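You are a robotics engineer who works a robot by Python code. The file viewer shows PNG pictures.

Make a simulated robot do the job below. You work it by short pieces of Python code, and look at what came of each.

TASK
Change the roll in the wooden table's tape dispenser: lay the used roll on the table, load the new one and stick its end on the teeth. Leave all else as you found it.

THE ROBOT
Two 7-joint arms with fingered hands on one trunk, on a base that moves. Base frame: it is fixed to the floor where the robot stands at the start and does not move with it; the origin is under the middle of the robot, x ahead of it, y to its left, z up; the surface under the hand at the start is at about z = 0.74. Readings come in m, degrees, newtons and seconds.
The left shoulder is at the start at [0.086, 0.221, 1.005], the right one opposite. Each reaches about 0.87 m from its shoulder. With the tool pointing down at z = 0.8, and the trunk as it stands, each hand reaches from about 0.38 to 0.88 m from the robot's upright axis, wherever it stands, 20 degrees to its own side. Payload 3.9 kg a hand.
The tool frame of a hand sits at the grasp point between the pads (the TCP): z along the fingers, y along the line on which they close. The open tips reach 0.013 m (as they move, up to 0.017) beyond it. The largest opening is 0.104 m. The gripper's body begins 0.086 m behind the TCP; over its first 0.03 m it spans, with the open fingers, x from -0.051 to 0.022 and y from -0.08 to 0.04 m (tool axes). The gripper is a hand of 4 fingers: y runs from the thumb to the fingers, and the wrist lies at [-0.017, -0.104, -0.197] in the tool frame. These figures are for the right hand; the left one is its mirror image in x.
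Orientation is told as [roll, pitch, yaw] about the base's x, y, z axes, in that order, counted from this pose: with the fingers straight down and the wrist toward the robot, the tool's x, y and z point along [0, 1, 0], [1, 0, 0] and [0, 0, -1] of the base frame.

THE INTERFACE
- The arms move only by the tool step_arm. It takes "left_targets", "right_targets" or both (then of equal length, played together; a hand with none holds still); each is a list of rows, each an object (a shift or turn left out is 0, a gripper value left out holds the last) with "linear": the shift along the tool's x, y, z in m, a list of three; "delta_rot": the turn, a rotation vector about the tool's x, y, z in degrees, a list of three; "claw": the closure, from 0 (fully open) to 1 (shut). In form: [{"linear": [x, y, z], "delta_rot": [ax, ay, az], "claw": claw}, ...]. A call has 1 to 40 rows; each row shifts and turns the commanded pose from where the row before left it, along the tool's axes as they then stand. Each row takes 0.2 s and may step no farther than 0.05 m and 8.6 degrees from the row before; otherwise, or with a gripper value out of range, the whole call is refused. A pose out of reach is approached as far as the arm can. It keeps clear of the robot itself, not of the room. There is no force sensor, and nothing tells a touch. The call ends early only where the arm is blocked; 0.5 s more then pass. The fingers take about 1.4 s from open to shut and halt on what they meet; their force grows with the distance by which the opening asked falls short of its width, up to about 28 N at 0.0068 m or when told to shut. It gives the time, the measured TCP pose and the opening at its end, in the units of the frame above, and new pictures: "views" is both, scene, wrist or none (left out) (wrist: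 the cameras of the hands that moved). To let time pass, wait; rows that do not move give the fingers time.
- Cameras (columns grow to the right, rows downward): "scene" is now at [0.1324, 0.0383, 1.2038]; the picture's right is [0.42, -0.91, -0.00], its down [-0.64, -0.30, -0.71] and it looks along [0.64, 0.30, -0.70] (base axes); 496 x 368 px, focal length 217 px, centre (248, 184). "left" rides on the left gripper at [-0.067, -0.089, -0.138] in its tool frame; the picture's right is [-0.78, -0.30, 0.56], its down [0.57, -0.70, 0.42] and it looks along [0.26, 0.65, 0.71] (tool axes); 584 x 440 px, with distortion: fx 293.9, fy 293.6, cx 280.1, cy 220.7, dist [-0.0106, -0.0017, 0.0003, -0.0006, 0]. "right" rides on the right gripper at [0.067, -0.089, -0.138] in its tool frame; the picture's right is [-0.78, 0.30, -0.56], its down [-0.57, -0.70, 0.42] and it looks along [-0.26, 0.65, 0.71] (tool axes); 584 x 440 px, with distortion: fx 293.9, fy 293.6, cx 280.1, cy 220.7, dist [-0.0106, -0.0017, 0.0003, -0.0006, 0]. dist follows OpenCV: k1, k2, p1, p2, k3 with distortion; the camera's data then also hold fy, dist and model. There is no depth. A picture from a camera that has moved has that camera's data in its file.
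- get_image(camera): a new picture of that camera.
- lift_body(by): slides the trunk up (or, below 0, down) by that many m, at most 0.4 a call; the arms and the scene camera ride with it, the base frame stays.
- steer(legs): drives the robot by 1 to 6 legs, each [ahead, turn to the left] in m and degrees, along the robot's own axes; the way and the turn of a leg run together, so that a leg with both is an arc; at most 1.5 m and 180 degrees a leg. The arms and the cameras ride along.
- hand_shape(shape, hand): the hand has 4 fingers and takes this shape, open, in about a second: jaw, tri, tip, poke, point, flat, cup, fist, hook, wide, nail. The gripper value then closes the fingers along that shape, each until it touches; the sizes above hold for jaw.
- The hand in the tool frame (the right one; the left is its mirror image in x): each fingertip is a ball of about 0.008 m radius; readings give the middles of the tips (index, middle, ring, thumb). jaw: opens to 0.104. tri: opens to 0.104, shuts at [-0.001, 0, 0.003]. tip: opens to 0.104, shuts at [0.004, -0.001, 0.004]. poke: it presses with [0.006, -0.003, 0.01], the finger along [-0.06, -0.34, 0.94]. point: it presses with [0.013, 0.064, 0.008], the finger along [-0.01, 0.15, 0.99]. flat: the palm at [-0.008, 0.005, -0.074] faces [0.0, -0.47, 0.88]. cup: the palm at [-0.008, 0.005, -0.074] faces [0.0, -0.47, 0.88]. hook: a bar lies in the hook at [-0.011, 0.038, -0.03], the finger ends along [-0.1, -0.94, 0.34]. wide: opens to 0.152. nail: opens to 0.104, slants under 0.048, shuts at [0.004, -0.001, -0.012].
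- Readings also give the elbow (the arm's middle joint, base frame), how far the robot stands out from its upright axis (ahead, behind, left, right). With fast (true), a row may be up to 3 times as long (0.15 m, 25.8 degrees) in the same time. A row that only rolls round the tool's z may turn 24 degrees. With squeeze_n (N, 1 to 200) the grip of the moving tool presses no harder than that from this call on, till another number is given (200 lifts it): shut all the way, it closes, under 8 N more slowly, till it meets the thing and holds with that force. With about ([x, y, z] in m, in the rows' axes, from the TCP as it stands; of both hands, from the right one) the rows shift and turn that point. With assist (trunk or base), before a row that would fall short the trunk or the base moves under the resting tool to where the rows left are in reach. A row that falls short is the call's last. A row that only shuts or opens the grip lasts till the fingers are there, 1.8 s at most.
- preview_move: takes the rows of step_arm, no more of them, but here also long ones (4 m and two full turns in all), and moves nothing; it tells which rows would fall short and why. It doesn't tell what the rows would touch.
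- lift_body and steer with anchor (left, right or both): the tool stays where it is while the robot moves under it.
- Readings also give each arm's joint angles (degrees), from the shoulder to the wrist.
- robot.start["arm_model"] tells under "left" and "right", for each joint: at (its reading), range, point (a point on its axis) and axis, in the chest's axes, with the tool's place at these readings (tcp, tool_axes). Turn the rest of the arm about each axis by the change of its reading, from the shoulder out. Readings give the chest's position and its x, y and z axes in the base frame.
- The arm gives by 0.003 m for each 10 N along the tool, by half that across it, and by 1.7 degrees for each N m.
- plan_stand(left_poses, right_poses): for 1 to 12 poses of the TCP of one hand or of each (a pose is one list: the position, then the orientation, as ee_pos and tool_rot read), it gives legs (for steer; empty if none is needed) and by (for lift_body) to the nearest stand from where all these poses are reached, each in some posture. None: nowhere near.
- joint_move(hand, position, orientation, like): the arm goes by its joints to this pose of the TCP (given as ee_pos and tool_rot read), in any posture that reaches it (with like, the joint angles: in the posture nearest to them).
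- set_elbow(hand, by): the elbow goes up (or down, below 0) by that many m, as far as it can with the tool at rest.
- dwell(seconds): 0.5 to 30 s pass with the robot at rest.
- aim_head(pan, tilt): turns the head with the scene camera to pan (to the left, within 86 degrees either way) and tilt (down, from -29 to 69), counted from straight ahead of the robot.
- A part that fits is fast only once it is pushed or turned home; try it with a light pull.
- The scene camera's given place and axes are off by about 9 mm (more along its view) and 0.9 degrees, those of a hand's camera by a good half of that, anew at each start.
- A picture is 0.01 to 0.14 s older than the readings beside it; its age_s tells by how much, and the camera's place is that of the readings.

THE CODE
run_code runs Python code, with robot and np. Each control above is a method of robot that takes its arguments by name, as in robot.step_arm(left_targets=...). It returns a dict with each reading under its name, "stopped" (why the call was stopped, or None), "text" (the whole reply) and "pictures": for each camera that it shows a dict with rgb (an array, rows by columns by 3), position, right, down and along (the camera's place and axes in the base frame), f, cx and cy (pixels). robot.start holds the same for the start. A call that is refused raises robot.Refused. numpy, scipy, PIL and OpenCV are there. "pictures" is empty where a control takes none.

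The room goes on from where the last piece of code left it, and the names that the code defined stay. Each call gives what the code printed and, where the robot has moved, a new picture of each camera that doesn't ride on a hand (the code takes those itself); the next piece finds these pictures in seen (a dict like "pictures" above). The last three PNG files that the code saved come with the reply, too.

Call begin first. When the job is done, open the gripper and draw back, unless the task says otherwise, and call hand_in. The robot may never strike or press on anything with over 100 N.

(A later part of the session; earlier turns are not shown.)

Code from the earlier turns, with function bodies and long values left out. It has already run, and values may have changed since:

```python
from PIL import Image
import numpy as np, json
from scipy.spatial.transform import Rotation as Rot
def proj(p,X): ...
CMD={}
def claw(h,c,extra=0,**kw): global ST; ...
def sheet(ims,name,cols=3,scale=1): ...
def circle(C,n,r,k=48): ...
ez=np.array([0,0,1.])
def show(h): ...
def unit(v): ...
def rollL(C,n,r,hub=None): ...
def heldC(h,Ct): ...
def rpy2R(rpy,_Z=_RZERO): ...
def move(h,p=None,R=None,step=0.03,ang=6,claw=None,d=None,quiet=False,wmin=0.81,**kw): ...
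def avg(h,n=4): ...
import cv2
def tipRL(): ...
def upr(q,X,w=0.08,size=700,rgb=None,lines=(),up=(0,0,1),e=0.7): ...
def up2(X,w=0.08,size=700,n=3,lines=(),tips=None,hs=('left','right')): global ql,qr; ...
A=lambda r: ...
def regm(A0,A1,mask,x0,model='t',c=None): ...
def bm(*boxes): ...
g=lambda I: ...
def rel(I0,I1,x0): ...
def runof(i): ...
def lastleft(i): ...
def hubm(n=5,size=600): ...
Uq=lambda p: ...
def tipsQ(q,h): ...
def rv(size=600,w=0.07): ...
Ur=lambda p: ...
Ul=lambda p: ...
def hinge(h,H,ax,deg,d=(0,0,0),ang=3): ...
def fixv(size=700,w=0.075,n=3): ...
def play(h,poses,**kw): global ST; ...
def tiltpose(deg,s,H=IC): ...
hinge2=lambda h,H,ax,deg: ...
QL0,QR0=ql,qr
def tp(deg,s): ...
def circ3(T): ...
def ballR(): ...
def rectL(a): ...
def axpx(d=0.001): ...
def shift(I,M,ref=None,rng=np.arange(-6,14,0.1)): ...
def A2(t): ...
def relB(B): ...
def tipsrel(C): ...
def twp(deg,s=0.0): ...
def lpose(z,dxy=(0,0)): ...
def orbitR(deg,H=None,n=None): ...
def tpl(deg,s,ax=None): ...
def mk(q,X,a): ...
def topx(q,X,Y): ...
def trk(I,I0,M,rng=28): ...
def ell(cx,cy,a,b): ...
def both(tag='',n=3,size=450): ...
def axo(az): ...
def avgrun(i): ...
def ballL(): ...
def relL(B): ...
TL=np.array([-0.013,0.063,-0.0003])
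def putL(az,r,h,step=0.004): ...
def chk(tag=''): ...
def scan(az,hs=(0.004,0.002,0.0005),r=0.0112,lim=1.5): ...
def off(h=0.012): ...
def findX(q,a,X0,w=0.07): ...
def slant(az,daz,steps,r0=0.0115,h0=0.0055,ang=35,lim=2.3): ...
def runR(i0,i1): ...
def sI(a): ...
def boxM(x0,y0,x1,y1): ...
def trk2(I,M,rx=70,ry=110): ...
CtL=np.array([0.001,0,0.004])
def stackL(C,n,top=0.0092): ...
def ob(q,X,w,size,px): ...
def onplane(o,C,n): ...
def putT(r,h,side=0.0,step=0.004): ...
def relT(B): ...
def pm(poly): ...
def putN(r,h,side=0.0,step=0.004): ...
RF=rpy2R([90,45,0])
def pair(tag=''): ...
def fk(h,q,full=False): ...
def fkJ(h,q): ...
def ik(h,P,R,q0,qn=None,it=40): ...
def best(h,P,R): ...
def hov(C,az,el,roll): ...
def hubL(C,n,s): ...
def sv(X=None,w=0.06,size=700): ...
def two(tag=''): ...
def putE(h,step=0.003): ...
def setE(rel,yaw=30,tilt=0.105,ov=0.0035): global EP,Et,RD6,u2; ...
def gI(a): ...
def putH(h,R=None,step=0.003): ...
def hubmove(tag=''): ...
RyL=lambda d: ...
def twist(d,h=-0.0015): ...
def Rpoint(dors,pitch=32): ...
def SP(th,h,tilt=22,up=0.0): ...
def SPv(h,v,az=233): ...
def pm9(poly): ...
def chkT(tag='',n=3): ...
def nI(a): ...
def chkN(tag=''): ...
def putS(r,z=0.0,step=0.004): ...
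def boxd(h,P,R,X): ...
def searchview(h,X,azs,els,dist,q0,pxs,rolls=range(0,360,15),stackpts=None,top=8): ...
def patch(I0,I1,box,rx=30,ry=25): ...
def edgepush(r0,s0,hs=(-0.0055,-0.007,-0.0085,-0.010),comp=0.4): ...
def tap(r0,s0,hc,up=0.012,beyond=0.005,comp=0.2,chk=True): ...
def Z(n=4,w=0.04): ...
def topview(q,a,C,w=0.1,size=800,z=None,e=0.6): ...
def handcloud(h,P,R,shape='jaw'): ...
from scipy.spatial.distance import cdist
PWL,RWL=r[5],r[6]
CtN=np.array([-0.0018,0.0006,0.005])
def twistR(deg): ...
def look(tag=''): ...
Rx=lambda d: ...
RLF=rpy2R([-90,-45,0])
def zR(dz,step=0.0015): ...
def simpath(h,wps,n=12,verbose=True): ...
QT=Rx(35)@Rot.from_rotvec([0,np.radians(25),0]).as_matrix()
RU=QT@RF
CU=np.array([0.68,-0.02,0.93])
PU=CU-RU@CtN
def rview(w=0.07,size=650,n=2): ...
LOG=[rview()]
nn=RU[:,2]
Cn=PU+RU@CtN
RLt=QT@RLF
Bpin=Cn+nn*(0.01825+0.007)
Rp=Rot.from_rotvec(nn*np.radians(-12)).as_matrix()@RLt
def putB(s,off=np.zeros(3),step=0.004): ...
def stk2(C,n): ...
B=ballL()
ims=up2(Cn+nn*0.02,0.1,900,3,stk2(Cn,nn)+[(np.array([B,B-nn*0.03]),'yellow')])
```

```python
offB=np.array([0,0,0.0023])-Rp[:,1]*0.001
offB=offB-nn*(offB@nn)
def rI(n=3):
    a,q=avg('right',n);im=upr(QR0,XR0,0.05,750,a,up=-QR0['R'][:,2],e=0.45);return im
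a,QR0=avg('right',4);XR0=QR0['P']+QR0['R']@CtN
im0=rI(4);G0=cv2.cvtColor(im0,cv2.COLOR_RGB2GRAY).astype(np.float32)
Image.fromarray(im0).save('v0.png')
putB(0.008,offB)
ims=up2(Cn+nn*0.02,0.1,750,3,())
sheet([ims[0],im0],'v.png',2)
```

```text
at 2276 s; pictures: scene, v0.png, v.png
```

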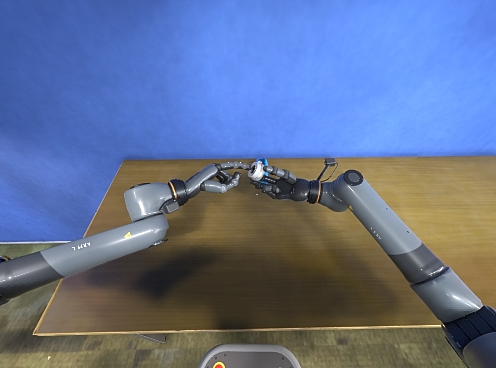

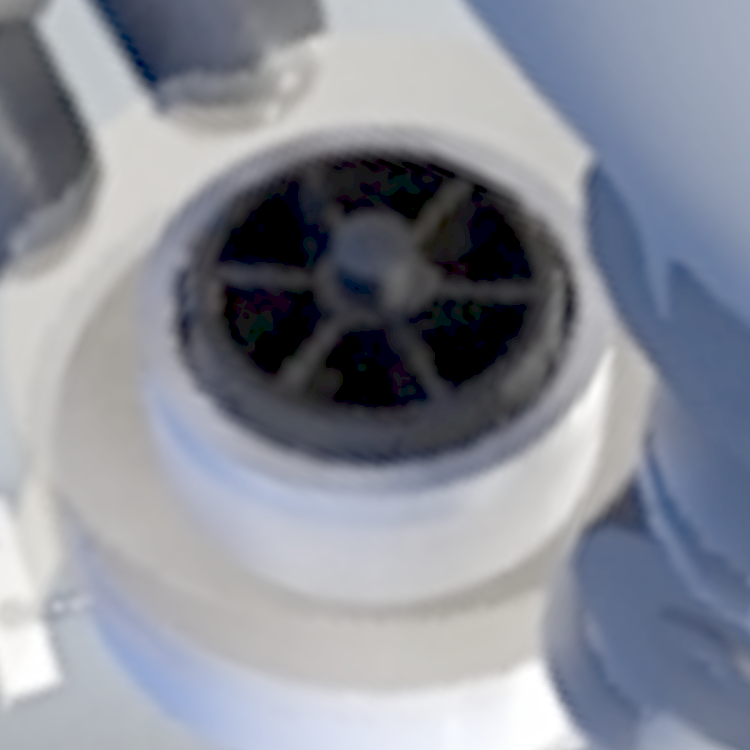

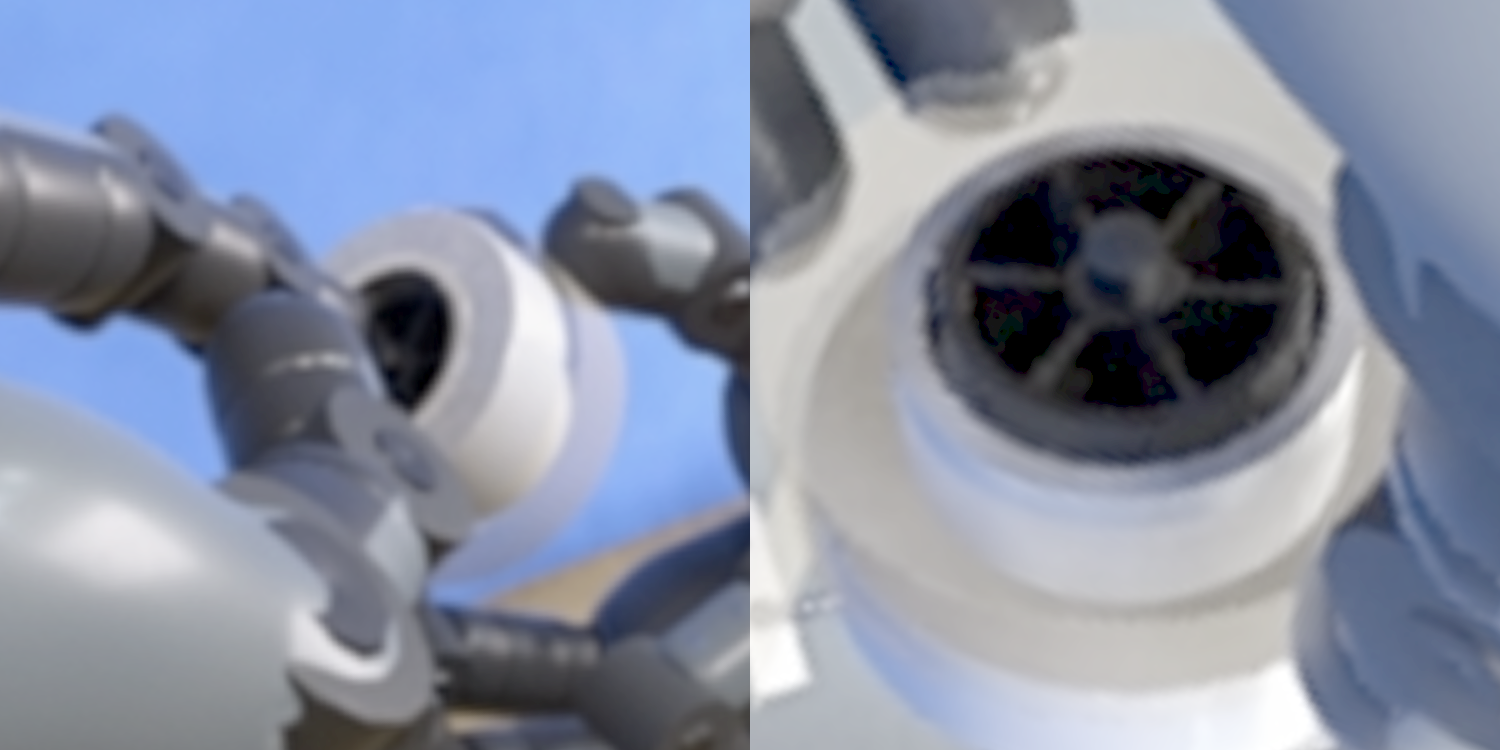

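```python
d_=unit(XR0-QR0['position']);sA=np.sqrt(1-(d_@QR0['R'][:,2])**2);print('sin',sA)
def hubd(n=2):
    im=rI(n);G=cv2.cvtColor(im,cv2.COLOR_RGB2GRAY).astype(np.float32)
    T=cv2.GaussianBlur(G0,(0,0),3)[205:385,245:510];S=cv2.GaussianBlur(G,(0,0),3)[205-70:385+25,245-25:510+25]
    res=cv2.matchTemplate(np.minimum(S,110),np.minimum(T,110),cv2.TM_CCOEFF_NORMED);j,i=np.unravel_index(res.argmax(),res.shape)
    r=patch(G0,G,(150,480,560,700),20,20)
    return (70-j+r[1])/15/sA,(i-25)/15,float(res.max()),r,im
LOG=[]
s=0.004;putB(s,offB,step=0.002)
for k in range(16):
    d,x,c,r,im=hubd()
    print('s %.1f hub %.2f x %.2f c %.2f'%(s*1000,d,x,c),r)
    if k%3==0: LOG.append(im)
    if d>2.0 or c<0.6 or s<-0.0055: break
    s-=0.0007;putB(s,offB)
LOG.append(im);sheet(LOG[-3:],'v.png',3,0.85)
```

```text
sin 0.599256424881867
s 4.0 hub 0.22 x -0.47 c 0.92 (np.int64(-13), np.int64(6), 0.98)
s 3.3 hub 0.00 x -0.40 c 0.94 (np.int64(-9), np.int64(3), 0.99)
s 2.6 hub 0.11 x -0.33 c 0.96 (np.int64(-9), np.int64(2), 0.99)
s 1.9 hub 0.00 x -0.47 c 0.92 (np.int64(-11), np.int64(1), 0.98)
s 1.2 hub 1.00 x -0.40 c 0.95 (np.int64(-8), np.int64(3), 0.67)
s 0.5 hub 1.22 x -0.47 c 0.95 (np.int64(-10), np.int64(2), 0.83)
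s -0.2 hub 1.67 x -0.47 c 0.96 (np.int64(-10), np.int64(3), 0.98)
s -0.9 hub 2.56 x -0.40 c 0.96 (np.int64(-9), np.int64(3), 0.98)
at 2282 s; pictures: scene, v.png
```

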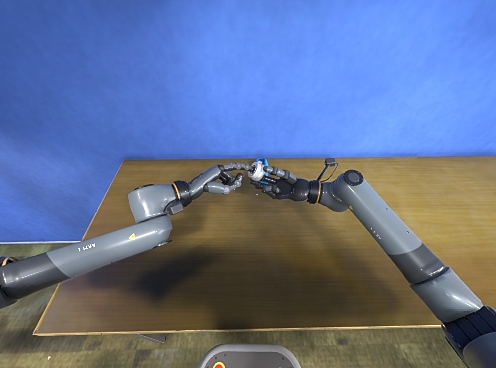

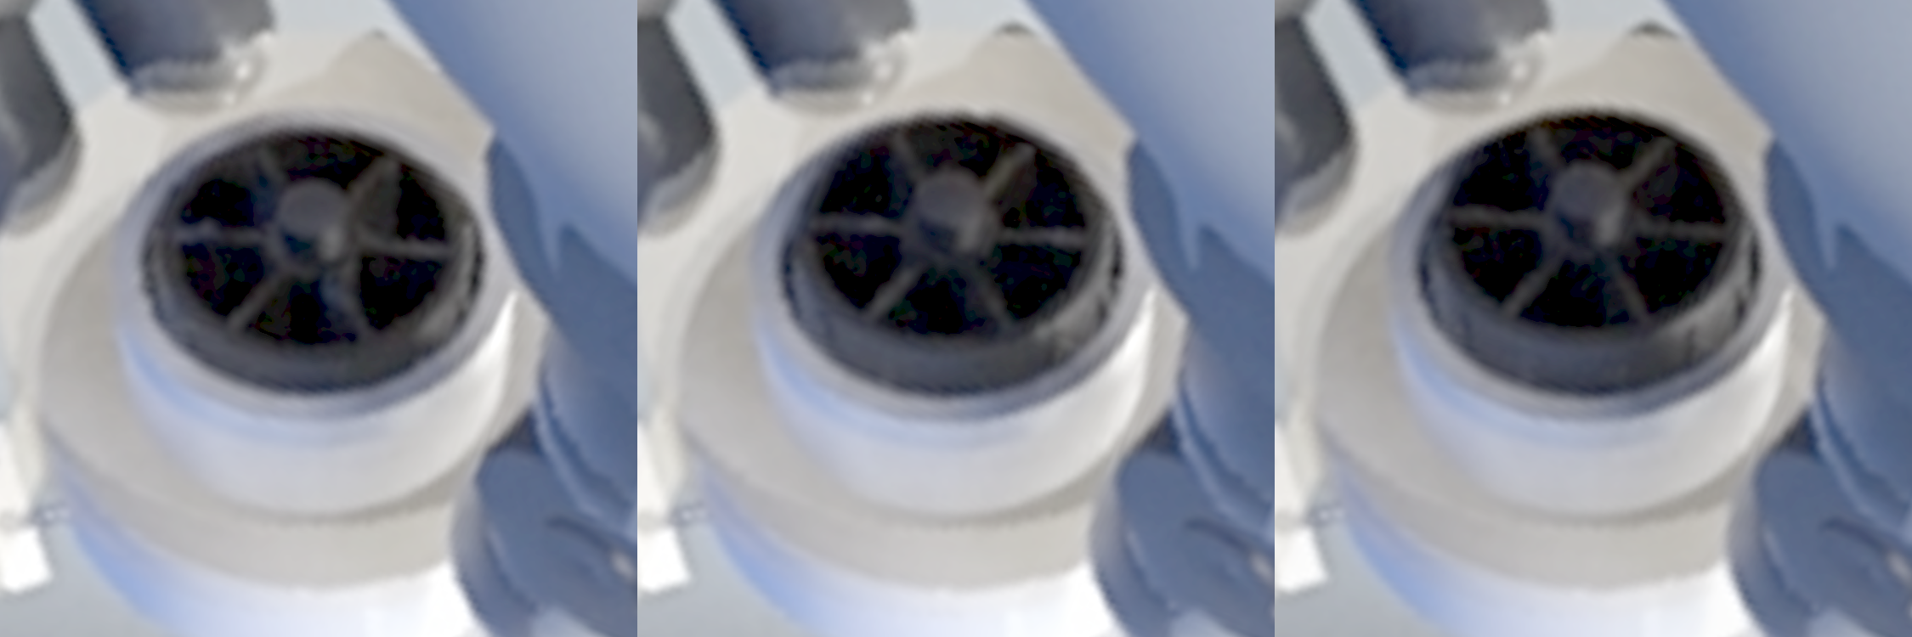

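```python
for k in range(4):
    s-=0.0005;putB(s,offB)
    d,x,c,r,im=hubd();print('s %.1f hub %.2f x %.2f c %.2f'%(s*1000,d,x,c),r)
    if d>3.4: break
a,q=avg('right',6)
n_=q['R'][:,2];C_=q['P']+q['R']@CtN
im=upr(q,C_,0.05,1000,a,up=-n_,e=0.4)
Image.fromarray(im).save('v.png');qq_=q;Cq=C_
```

```text
s -1.4 hub 4.56 x -0.40 c 0.95 (np.int64(-8), np.int64(4), 0.98)
at 2282 s; pictures: scene, v.png
```

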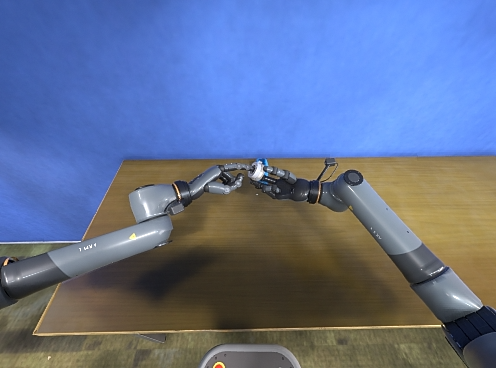

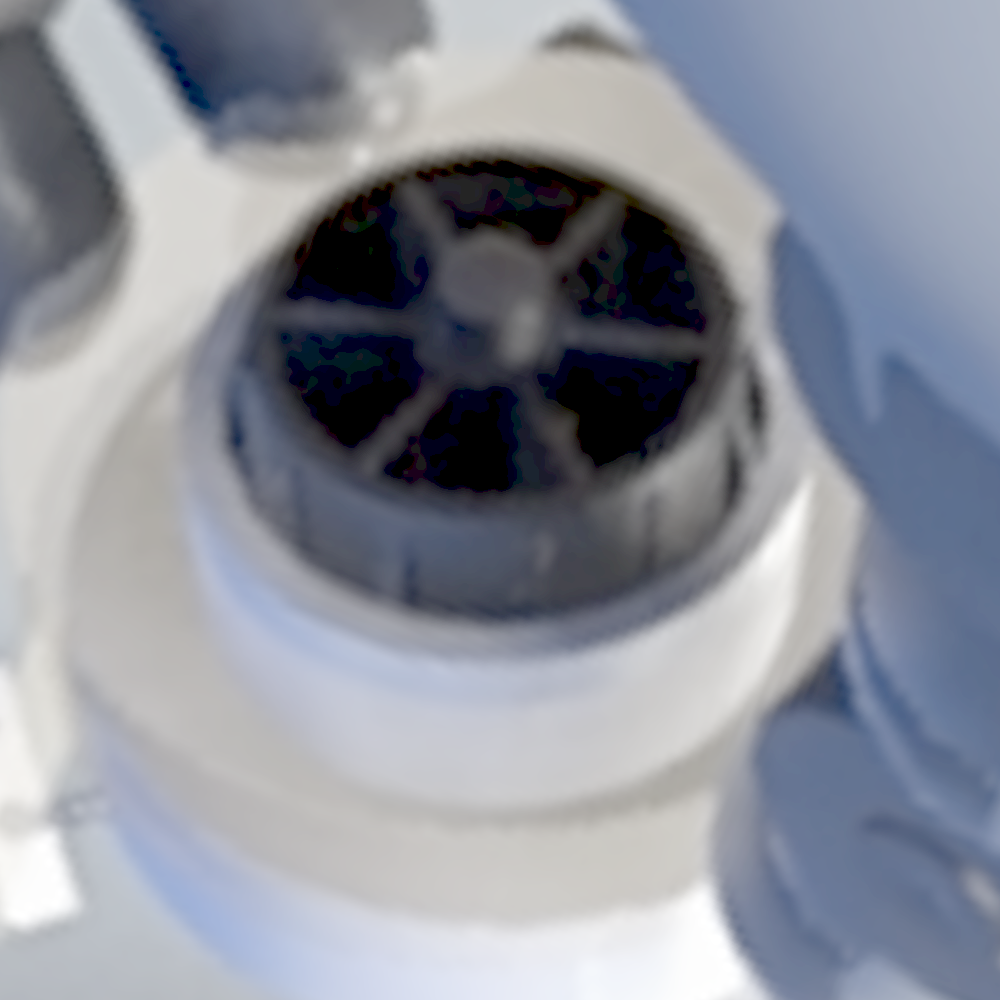

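```python
putB(0.004,offB,step=0.0015);putB(0.03,offB,step=0.005);putB(0.07,offB,step=0.015)
ST=robot.hand_shape(shape='tri',hand='left');claw('left',0.40,extra=2)
Cu=Cn+nn*0.0125
RLt2=Rot.from_rotvec(nn*np.radians(-5)).as_matrix()@RLt
def putT(s,off=np.zeros(3),step=0.005,R=None): 
    R=RLt2 if R is None else R
    move('left',Cu+nn*s+off-R@CtL,R,step=step,quiet=True)
putT(0.05,step=0.02);show('left')
ims=up2(Cn+nn*0.02,0.12,900,3,stk2(Cn,nn))
sheet(ims,'v.png',2)
```

```text
left gap 0.0627 tips [[-0.01, 0.0385, 0.004], [0.0119, 0.0389, 0.0044], [0.0298, -0.0069, -0.0541], [0.0, -0.0397, 0.0034]] None
left pos [0.6801 0.0346 0.9669] rpy [-52.5 -20.1 -15. ] gap 0.0627 err mm [ 0.5  0.6 -2. ] deg 0.25 q [39.1, 71.1, -61.0, 118.8, 24.7, -0.6, 93.9] elbow [0.3417, 0.4711, 1.0824] chest z 1.1467
at 2291 s; pictures: scene, v.png
```

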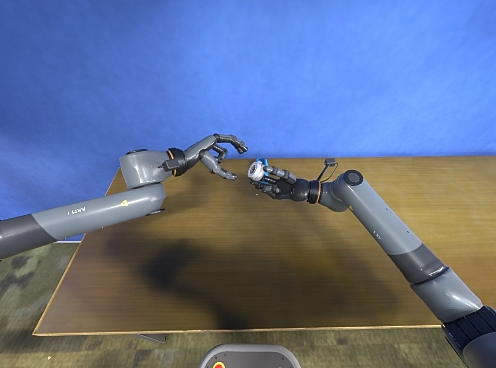

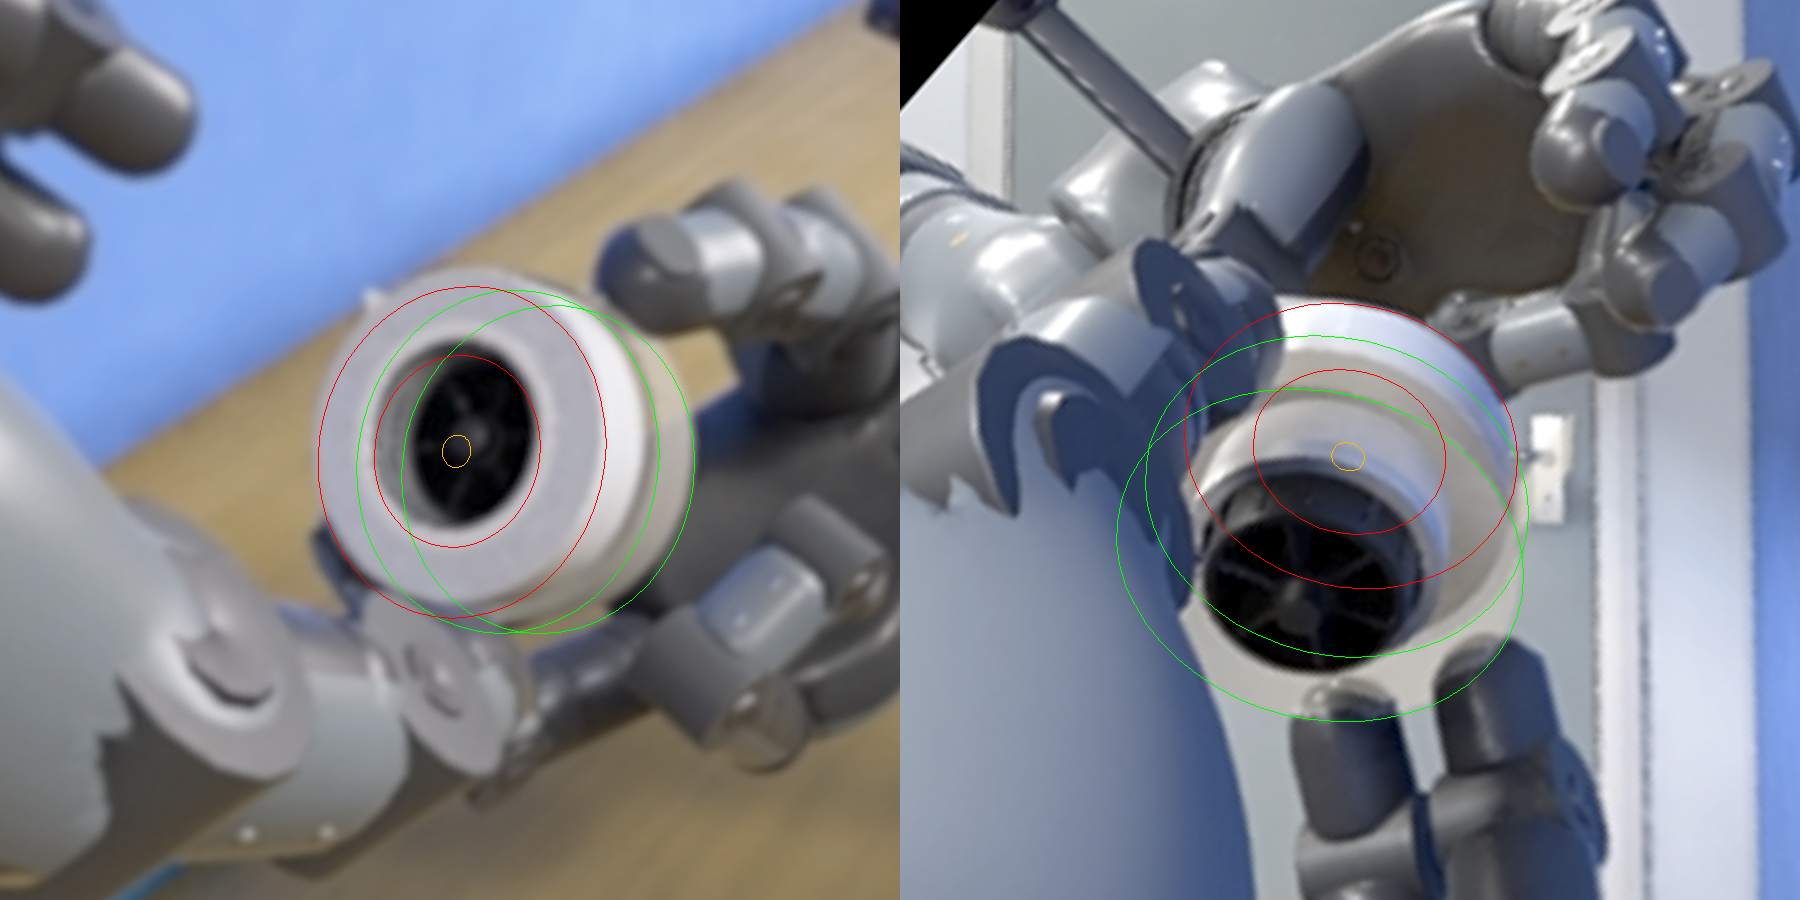

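```python
from scipy.optimize import minimize
from scipy.ndimage import map_coordinates, gaussian_filter
def edgefit(q,a,C0,n,circs,span=0.004,free=None,sig=0.7):
    # circs: list of (offset along n, radius, weight)
    g=[gaussian_filter(a[...,k].astype(float),sig) for k in range(3)]
    def score(C):
        tot=0
        for o,r,w in circs:
            p1=proj(q,circle(C+n*o,n,r-0.0004,72));p2=proj(q,circle(C+n*o,n,r+0.0004,72))
            d=np.sqrt(sum((map_coordinates(x,p1[:,::-1].T,order=1)-map_coordinates(x,p2[:,::-1].T,order=1))**2 for x in g))
            tot+=w*np.sqrt(d).mean()
        return tot
    B=np.eye(3) if free is None else np.array(free)
    best_=None
    for k in range(12):
        x0=np.random.RandomState(k).uniform(-span,span,len(B))*1000*(k>0)
        r=minimize(lambda x:-score(C0+x@B/1000),x0,method='Nelder-Mead',options={'xatol':0.05,'fatol':1e-4,'initial_simplex':np.vstack([x0,x0+np.eye(len(B))*1.0])})
        if best_ is None or r.fun<best_.fun: best_=r
    return C0+best_.x@B/1000,-best_.fun
putT(0.025,np.array([0,0,0.003]))
a,q=avg('left',4)
Cf,sc=edgefit(q,a,Cu+np.array([0,0,0.0025]),nn,[(0.00625,0.0223,1),(0.00625,0.0129,1)],span=0.003)
Rr=q['R'];print('fit-Cu',(Cf-Cu)*1000,sc,'in left tool',Rr.T@(Cf-q['P'])*1000)
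print('right meas',(heldC('right',CtN)+nn*0.0125-Cu)*1000,'left meas - cmd',(q['P']-CMD['left'][0])*1000)
L=[(circle(Cf+nn*0.00625,nn,r),'red') for r in(0.0223,0.0129)]+[(circle(Cf-nn*0.00625,nn,0.0223),'red')]
ims=up2(Cn+nn*0.02,0.1,900,3,L)
sheet(ims,'v.png',2)
```

```text
fit-Cu [ 1.0423 -1.1682  2.2139] 14.28136412099784 in left tool [ 0.3183  0.7529 29.7551]
right meas [-1.38   -1.8192  1.8852] left meas - cmd [ 0.6708  0.0206 -1.1666]
at 2292 s; pictures: scene, v.png
```

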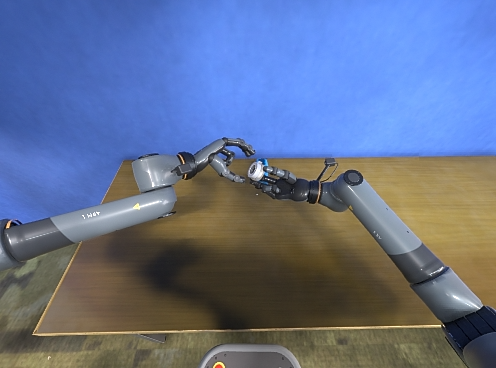

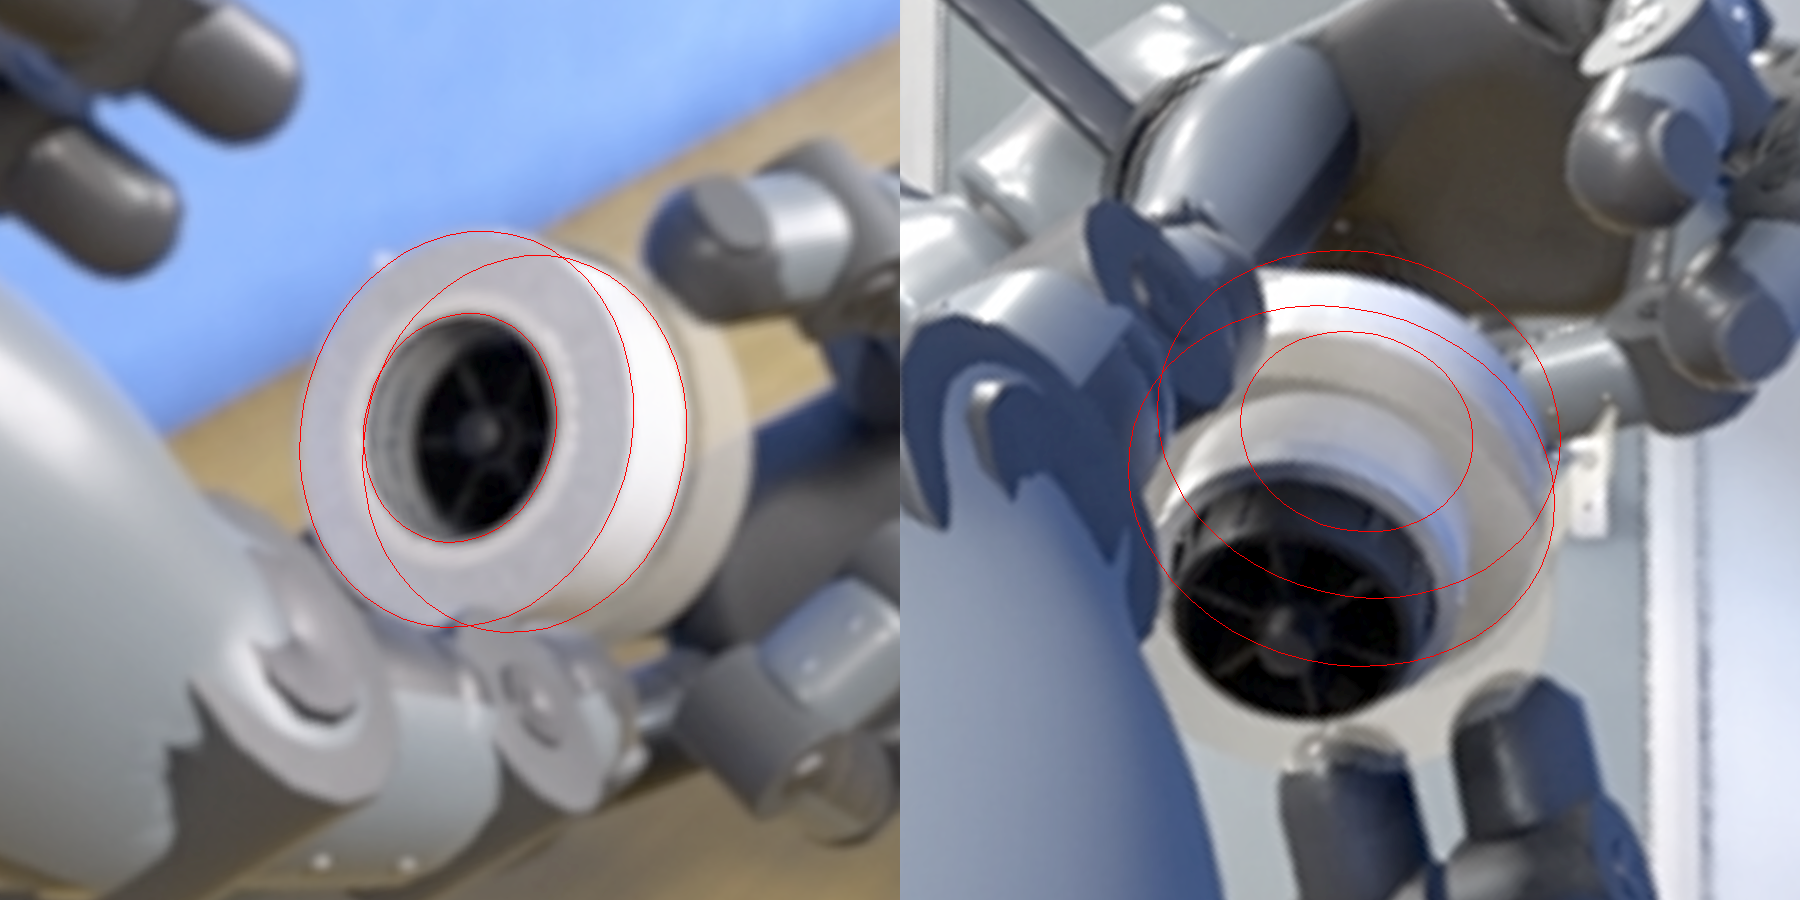

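```python
def shiftL(v,step=0.004):
    P,R=CMD['left'];move('left',P+R@np.array(v),R,step=step,quiet=True)
shiftL([-0.0007,0.0002,0.024])
claw('left',0.50,extra=1)
a,q=avg('left',4)
C0=q['P']+q['R']@np.array([0.001,0.0005,0.0055])
Cf,sc=edgefit(q,a,C0,nn,[(0.00625,0.0223,1),(0.00625,0.0129,1)],span=0.002)
print('in left tool',q['R'].T@(Cf-q['P'])*1000,sc)
L=[(circle(Cf+nn*0.00625,nn,r),'red') for r in(0.0223,0.0129)]+[(circle(Cf-nn*0.00625,nn,0.0223),'red')]
ims=up2(Cn+nn*0.01,0.11,900,3,L)
sheet(ims,'v.png',2)
```

```text
left gap 0.0517 tips [[-0.0108, 0.0328, 0.004], [0.0118, 0.0339, 0.0045], [0.0298, -0.0069, -0.0541], [0.0002, -0.0347, 0.0032]] None
in left tool [1.7338 0.8574 5.4554] 12.790317844345132
at 2296 s; pictures: scene, v.png
```

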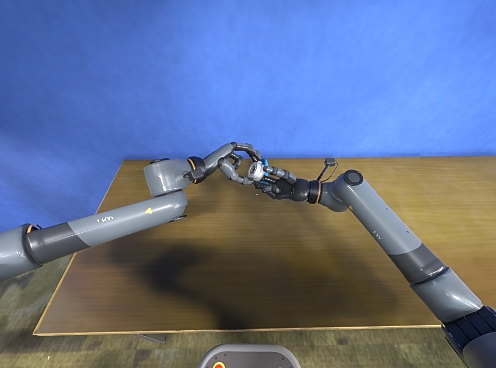

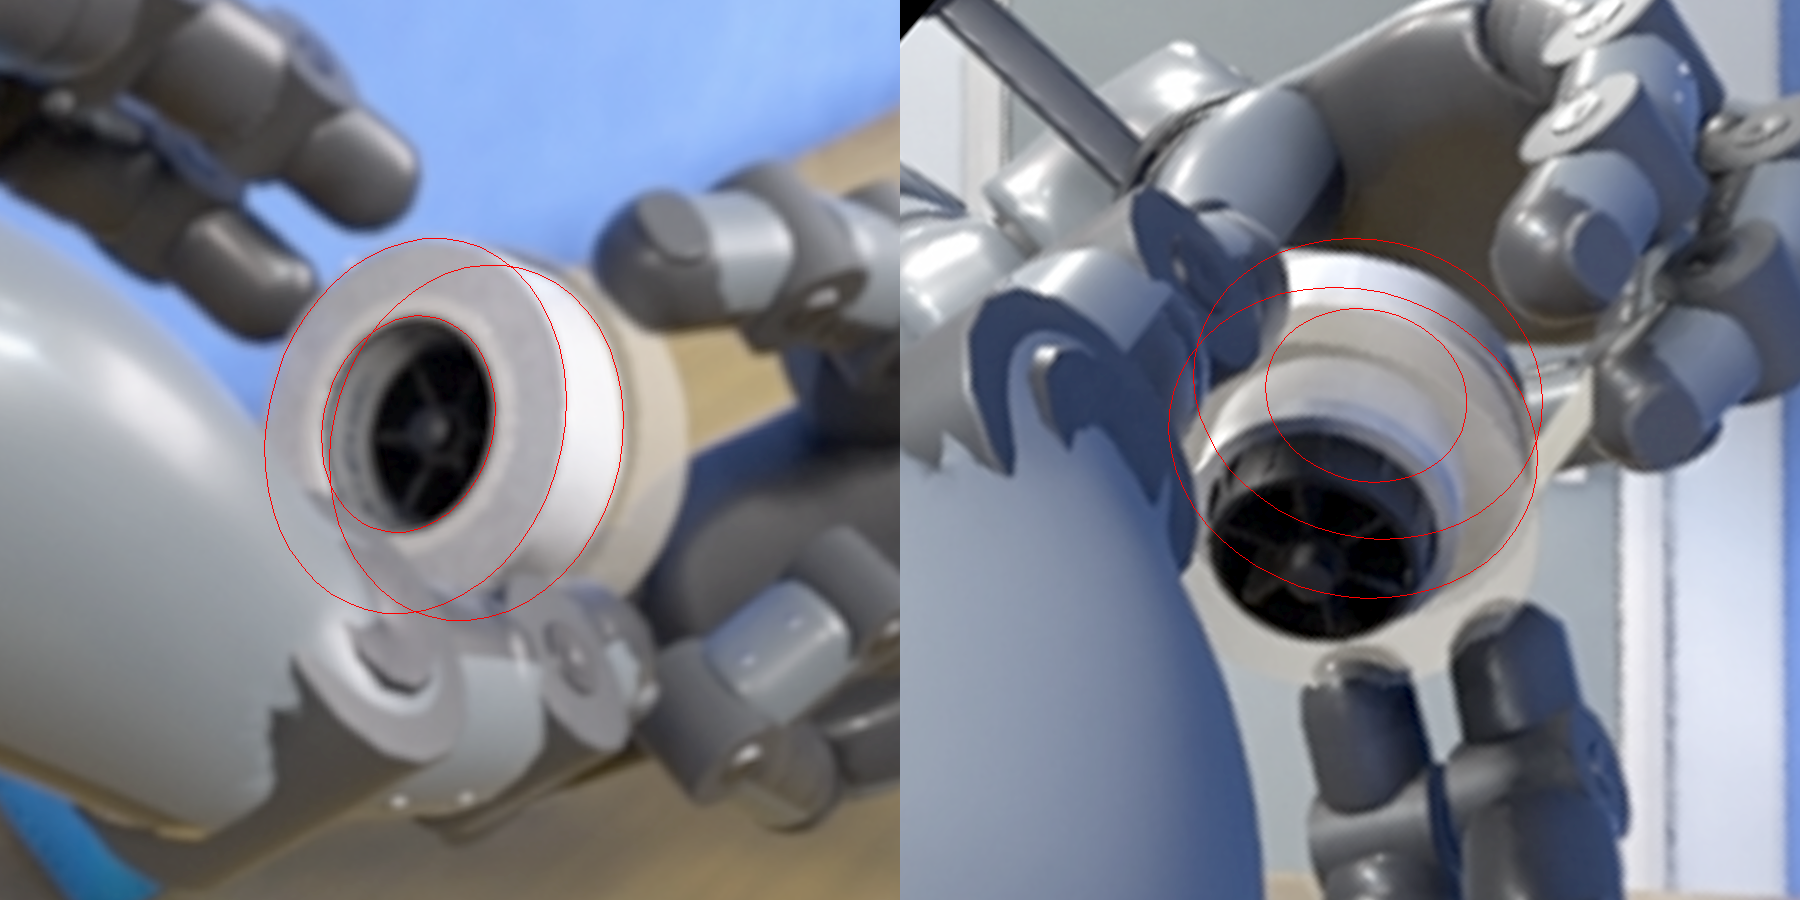

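```python
shiftL([0.0006,0.0,0.0006])
claw('left',0.55,extra=1)
claw('left',1.0,extra=4,squeeze_n=9)
print(tipRL() if 'tipRL' in globals() else '')
i1=up2(Cn+nn*0.01,0.1,700,2,())
print(hubd()[:4])
shiftL([0,0,-0.003],step=0.001)
i2=up2(Cn+nn*0.01,0.1,700,2,())
print(hubd()[:4])
sheet(i1+i2,'v.png',2)
```

```text
left gap 0.0465 tips [[-0.01, 0.0313, 0.0045], [0.0117, 0.0307, 0.0045], [0.0298, -0.0069, -0.0541], [-0.0001, -0.0327, 0.0028]] None
left gap 0.0386 tips [[-0.009, 0.0257, 0.004], [0.0112, 0.0259, 0.0041], [0.0305, -0.0058, -0.0636], [0.0003, -0.028, 0.0032]] None
27.9
(np.float64(4.78370618593164), np.float64(-0.5333333333333333), 0.9080624580383301, (np.int64(-9), np.int64(2), 0.75))
(np.float64(4.672457204863463), np.float64(-0.3333333333333333), 0.8885708451271057, (np.int64(-11), np.int64(0), 0.69))
at 2301 s; pictures: scene, v.png
```

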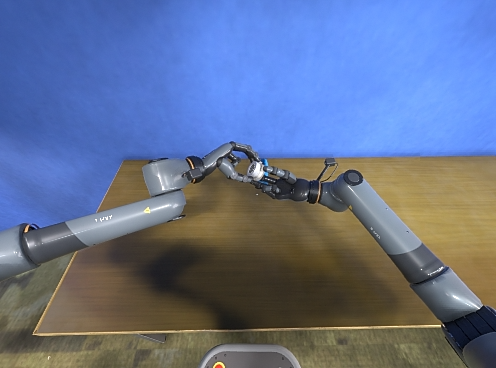

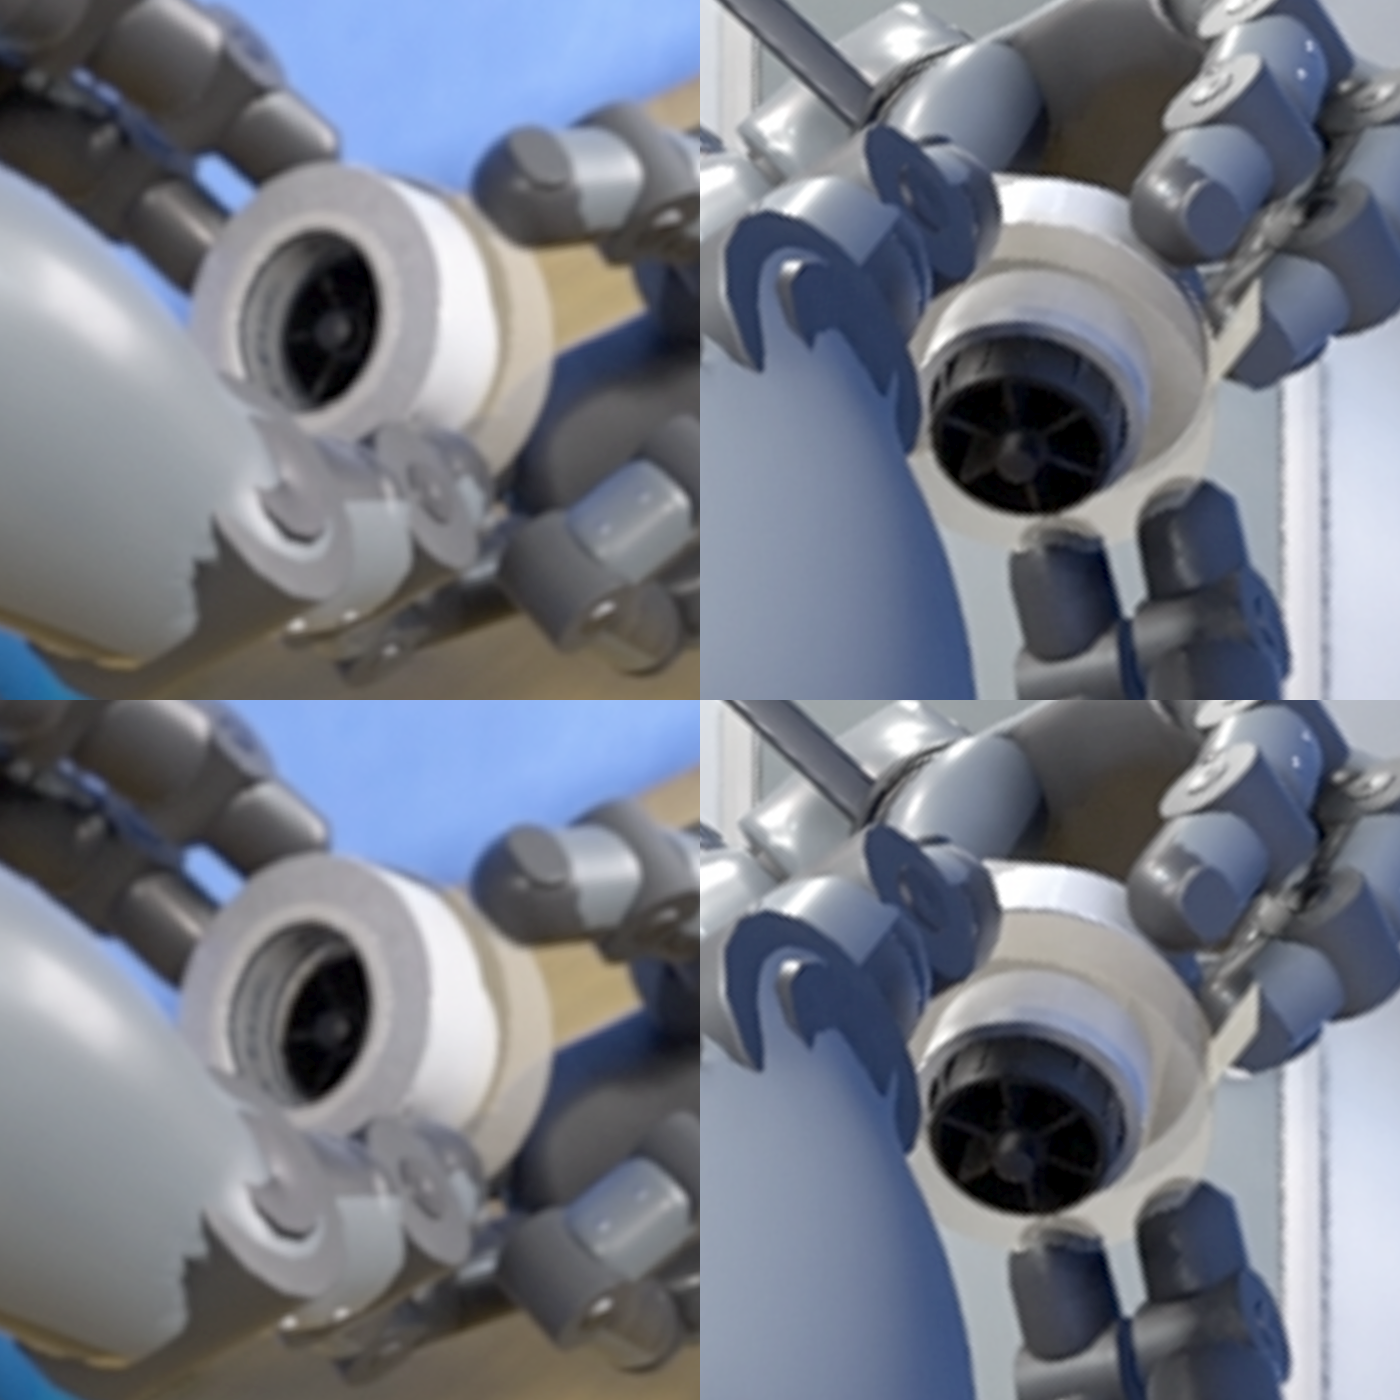

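```python
claw('left',1.0,extra=1,squeeze_n=13)
shiftL([0,0,-0.012],step=0.002);shiftL([0,0,-0.04],step=0.008)
print(hubd()[:4])
a,q=avg('left',4)
C0=q['P']+q['R']@np.array([0.001,0.0005,0.0047])
Cf,sc=edgefit(q,a,C0,-q['R'][:,2],[(0.00625,0.0223,1),(0.00625,0.0129,1)],span=0.002)
CtU=q['R'].T@(Cf-q['P']);print('in left tool',CtU*1000,sc)
ims=up2(Cn+nn*0.01,0.1,800,3,())
UP=np.array([0.56,0.29,0.748]);RD=rpy2R([0,0,-20])
simpath('left',[([0.64,0.17,0.95],[-30,-12,-15]),(UP+ez*0.10,RD),(UP+ez*0.008,RD)])
sheet(ims,'v.png',2)
```

```text
left gap 0.0357 tips [[-0.009, 0.0257, 0.004], [0.0112, 0.0249, 0.0038], [0.03, -0.0039, -0.0635], [0.0012, -0.028, 0.0026]] None
(np.float64(4.894955166999818), np.float64(-0.7333333333333333), 0.9141179919242859, (np.int64(-13), np.int64(-2), 0.7))
in left tool [1.6168 2.3957 5.7874] 10.634925548118776
[0.64 0.17 0.95] [-30. -12. -15.] q [ 60. 102. -83. 135.  47.  -7.  74.] e 0.000 jump 5 wrist 1.044 elbow 1.102 low 0.899
[0.56  0.29  0.848] [  0.   0. -20.] q [ 52. 112. -92. 141.  27. -23.  64.] e 0.000 jump 3 wrist 1.045 elbow 1.219 low 0.834
[0.56  0.29  0.756] [  0.   0. -20.] q [ 44.  98. -96. 126.  -4. -20.  89.] e 0.000 jump 3 wrist 0.953 elbow 1.181 low 0.742
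at 2305 s; pictures: scene, v.png
```

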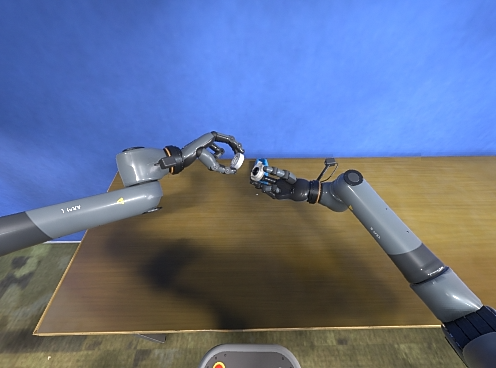

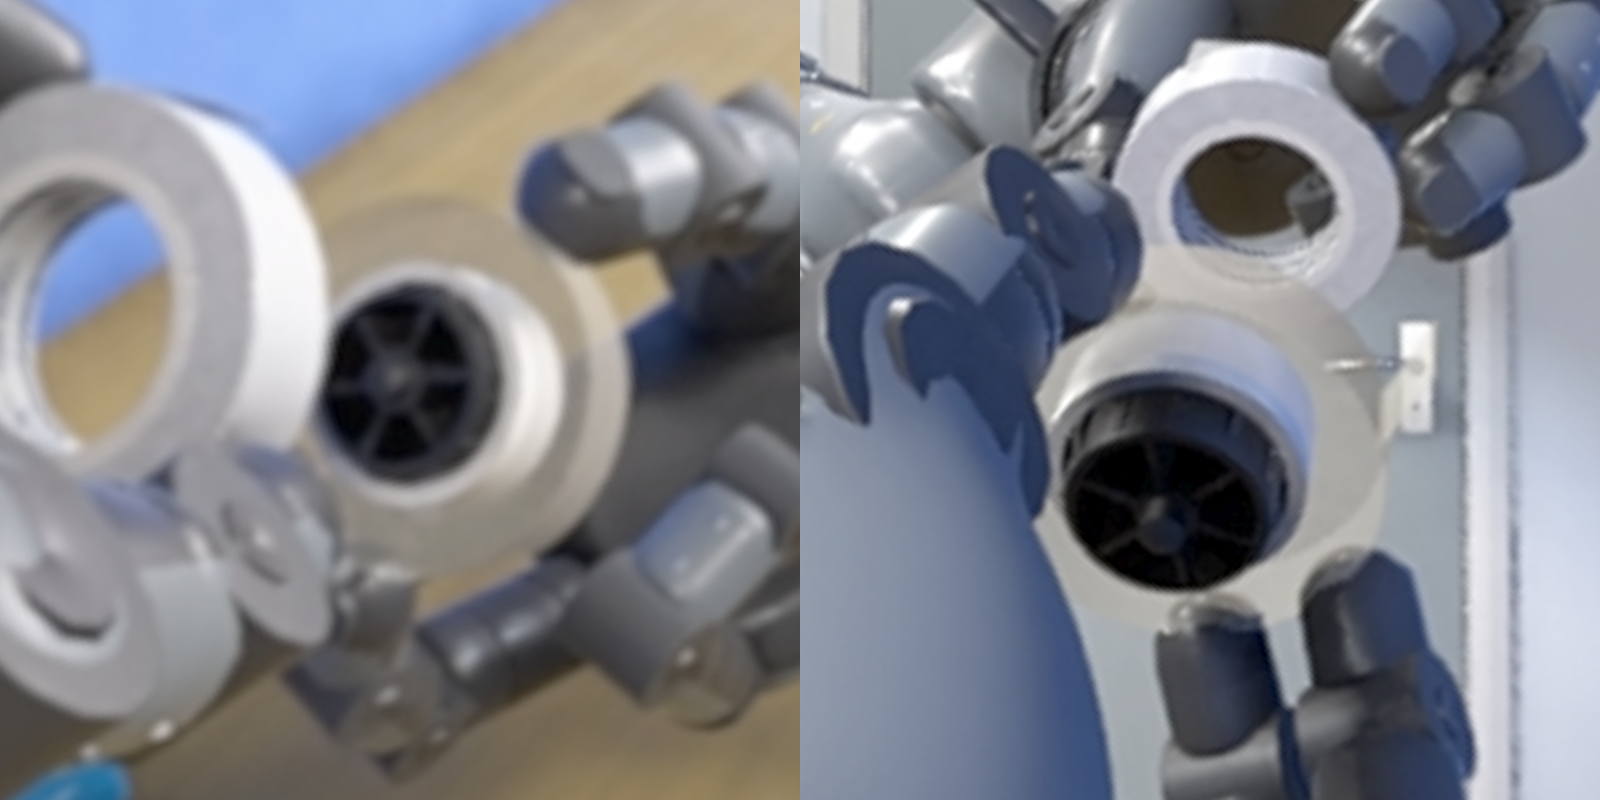

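```python
UP=np.array([0.61,0.31,0.748])
move('left',[0.65,0.17,0.94],[-30,-12,-15],step=0.015,ang=4,quiet=True)
move('left',[0.61,0.31,0.83],RD,step=0.015,ang=4)
move('left',[0.61,0.31,0.765],RD,step=0.01,quiet=True)
move('left',[0.61,0.31,0.7575],RD,step=0.002)
a,q=avg('left',3)
Image.fromarray(upr(q,q['P']+q['R']@CtU,0.12,800,a)).save('v.png')
```

```text
left pos [0.6091 0.3128 0.829 ] rpy [  0.    0.3 -19.9] gap 0.0366 err mm [-0.9  2.8 -1. ] deg 0.32 q [80.2, 103.1, -119.7, 129.2, 31.6, -19.1, 61.5] elbow [0.2638, 0.4989, 1.2241] chest z 1.1453 
left pos [0.6113 0.3108 0.7573] rpy [  0.3   0.2 -20. ] gap 0.0366 err mm [ 1.3  0.8 -0.2] deg 0.36 q [59.6, 93.7, -108.0, 117.5, 5.0, -14.9, 85.0] elbow [0.2975, 0.4997, 1.1805] chest z 1.1453
at 2314 s; pictures: scene, v.png
```

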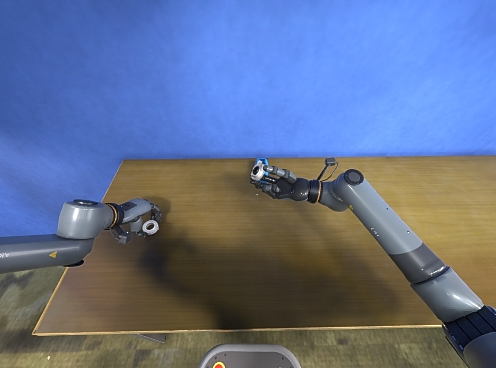

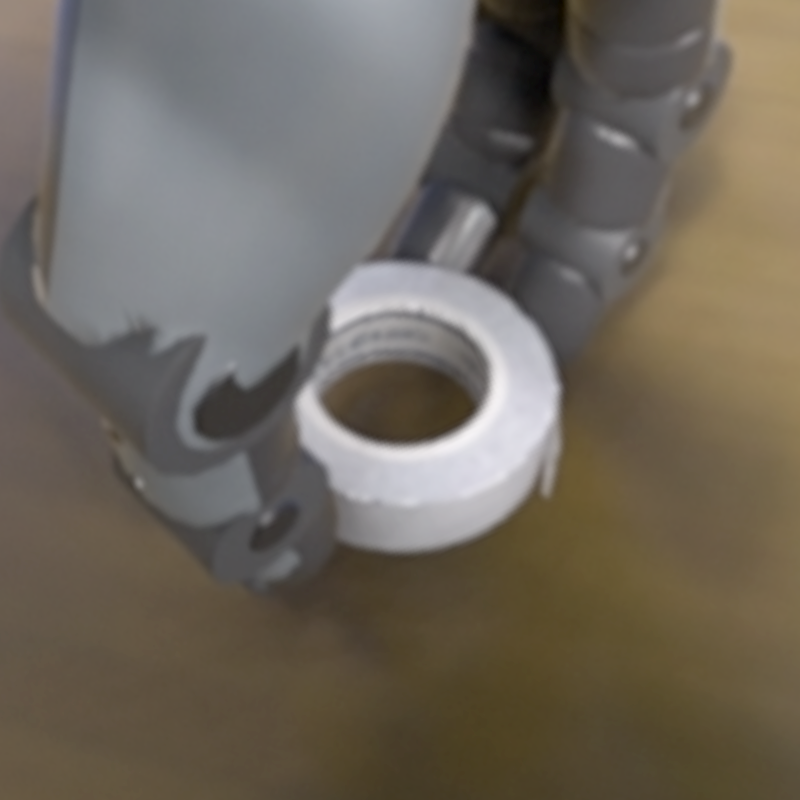

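```python
move('left',[0.61,0.31,0.7552],RD,step=0.001)
claw('left',0.56,extra=1);claw('left',0.50,extra=1);claw('left',0.40,extra=1)
move('left',d=[0,0,0.015],step=0.004,quiet=True);move('left',d=[0,0,0.07],step=0.02)
a,q=avg('left',3)
Cf,sc=edgefit(q,a,np.array([0.611,0.311,0.748]),ez,[(0.00625,0.0223,1),(0.00625,0.0129,1)],span=0.003)
print(Cf,sc);USED=Cf
Image.fromarray(upr(q,Cf,0.12,800,a,rollL(Cf,ez,0.0223))).save('v.png')
```

```text
left pos [0.6111 0.3098 0.7537] rpy [  0.3   0.3 -20. ] gap 0.0366 err mm [ 1.1 -0.2 -1.5] deg 0.42 q [58.7, 93.3, -107.4, 117.0, 4.2, -14.8, 85.6] elbow [0.295, 0.4954, 1.1788] chest z 1.1453 
left gap 0.0456 tips [[-0.0106, 0.0302, 0.0035], [0.0107, 0.0302, 0.0039], [0.03, -0.0074, -0.0551], [-0.0003, -0.0322, 0.0028]] None
left gap 0.0505 tips [[-0.0105, 0.0337, 0.0043], [0.0111, 0.0342, 0.0039], [0.0291, -0.0071, -0.0548], [-0.0005, -0.0343, 0.0031]] None
left gap 0.0614 tips [[-0.0102, 0.039, 0.004], [0.0107, 0.0395, 0.0041], [0.0291, -0.0071, -0.0548], [0.0004, -0.0403, 0.0037]] None
left pos [0.6097 0.3101 0.8397] rpy [  0.2   0.2 -20.1] gap 0.0614 err mm [-0.3  0.1 -0.5] deg 0.3 q [79.4, 104.5, -116.8, 131.0, 36.1, -20.8, 57.6] elbow [0.257, 0.4974, 1.225] chest z 1.1453 
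[0.6107 0.3111 0.7484] 17.872231240761135
at 2321 s; pictures: scene, v.png
```

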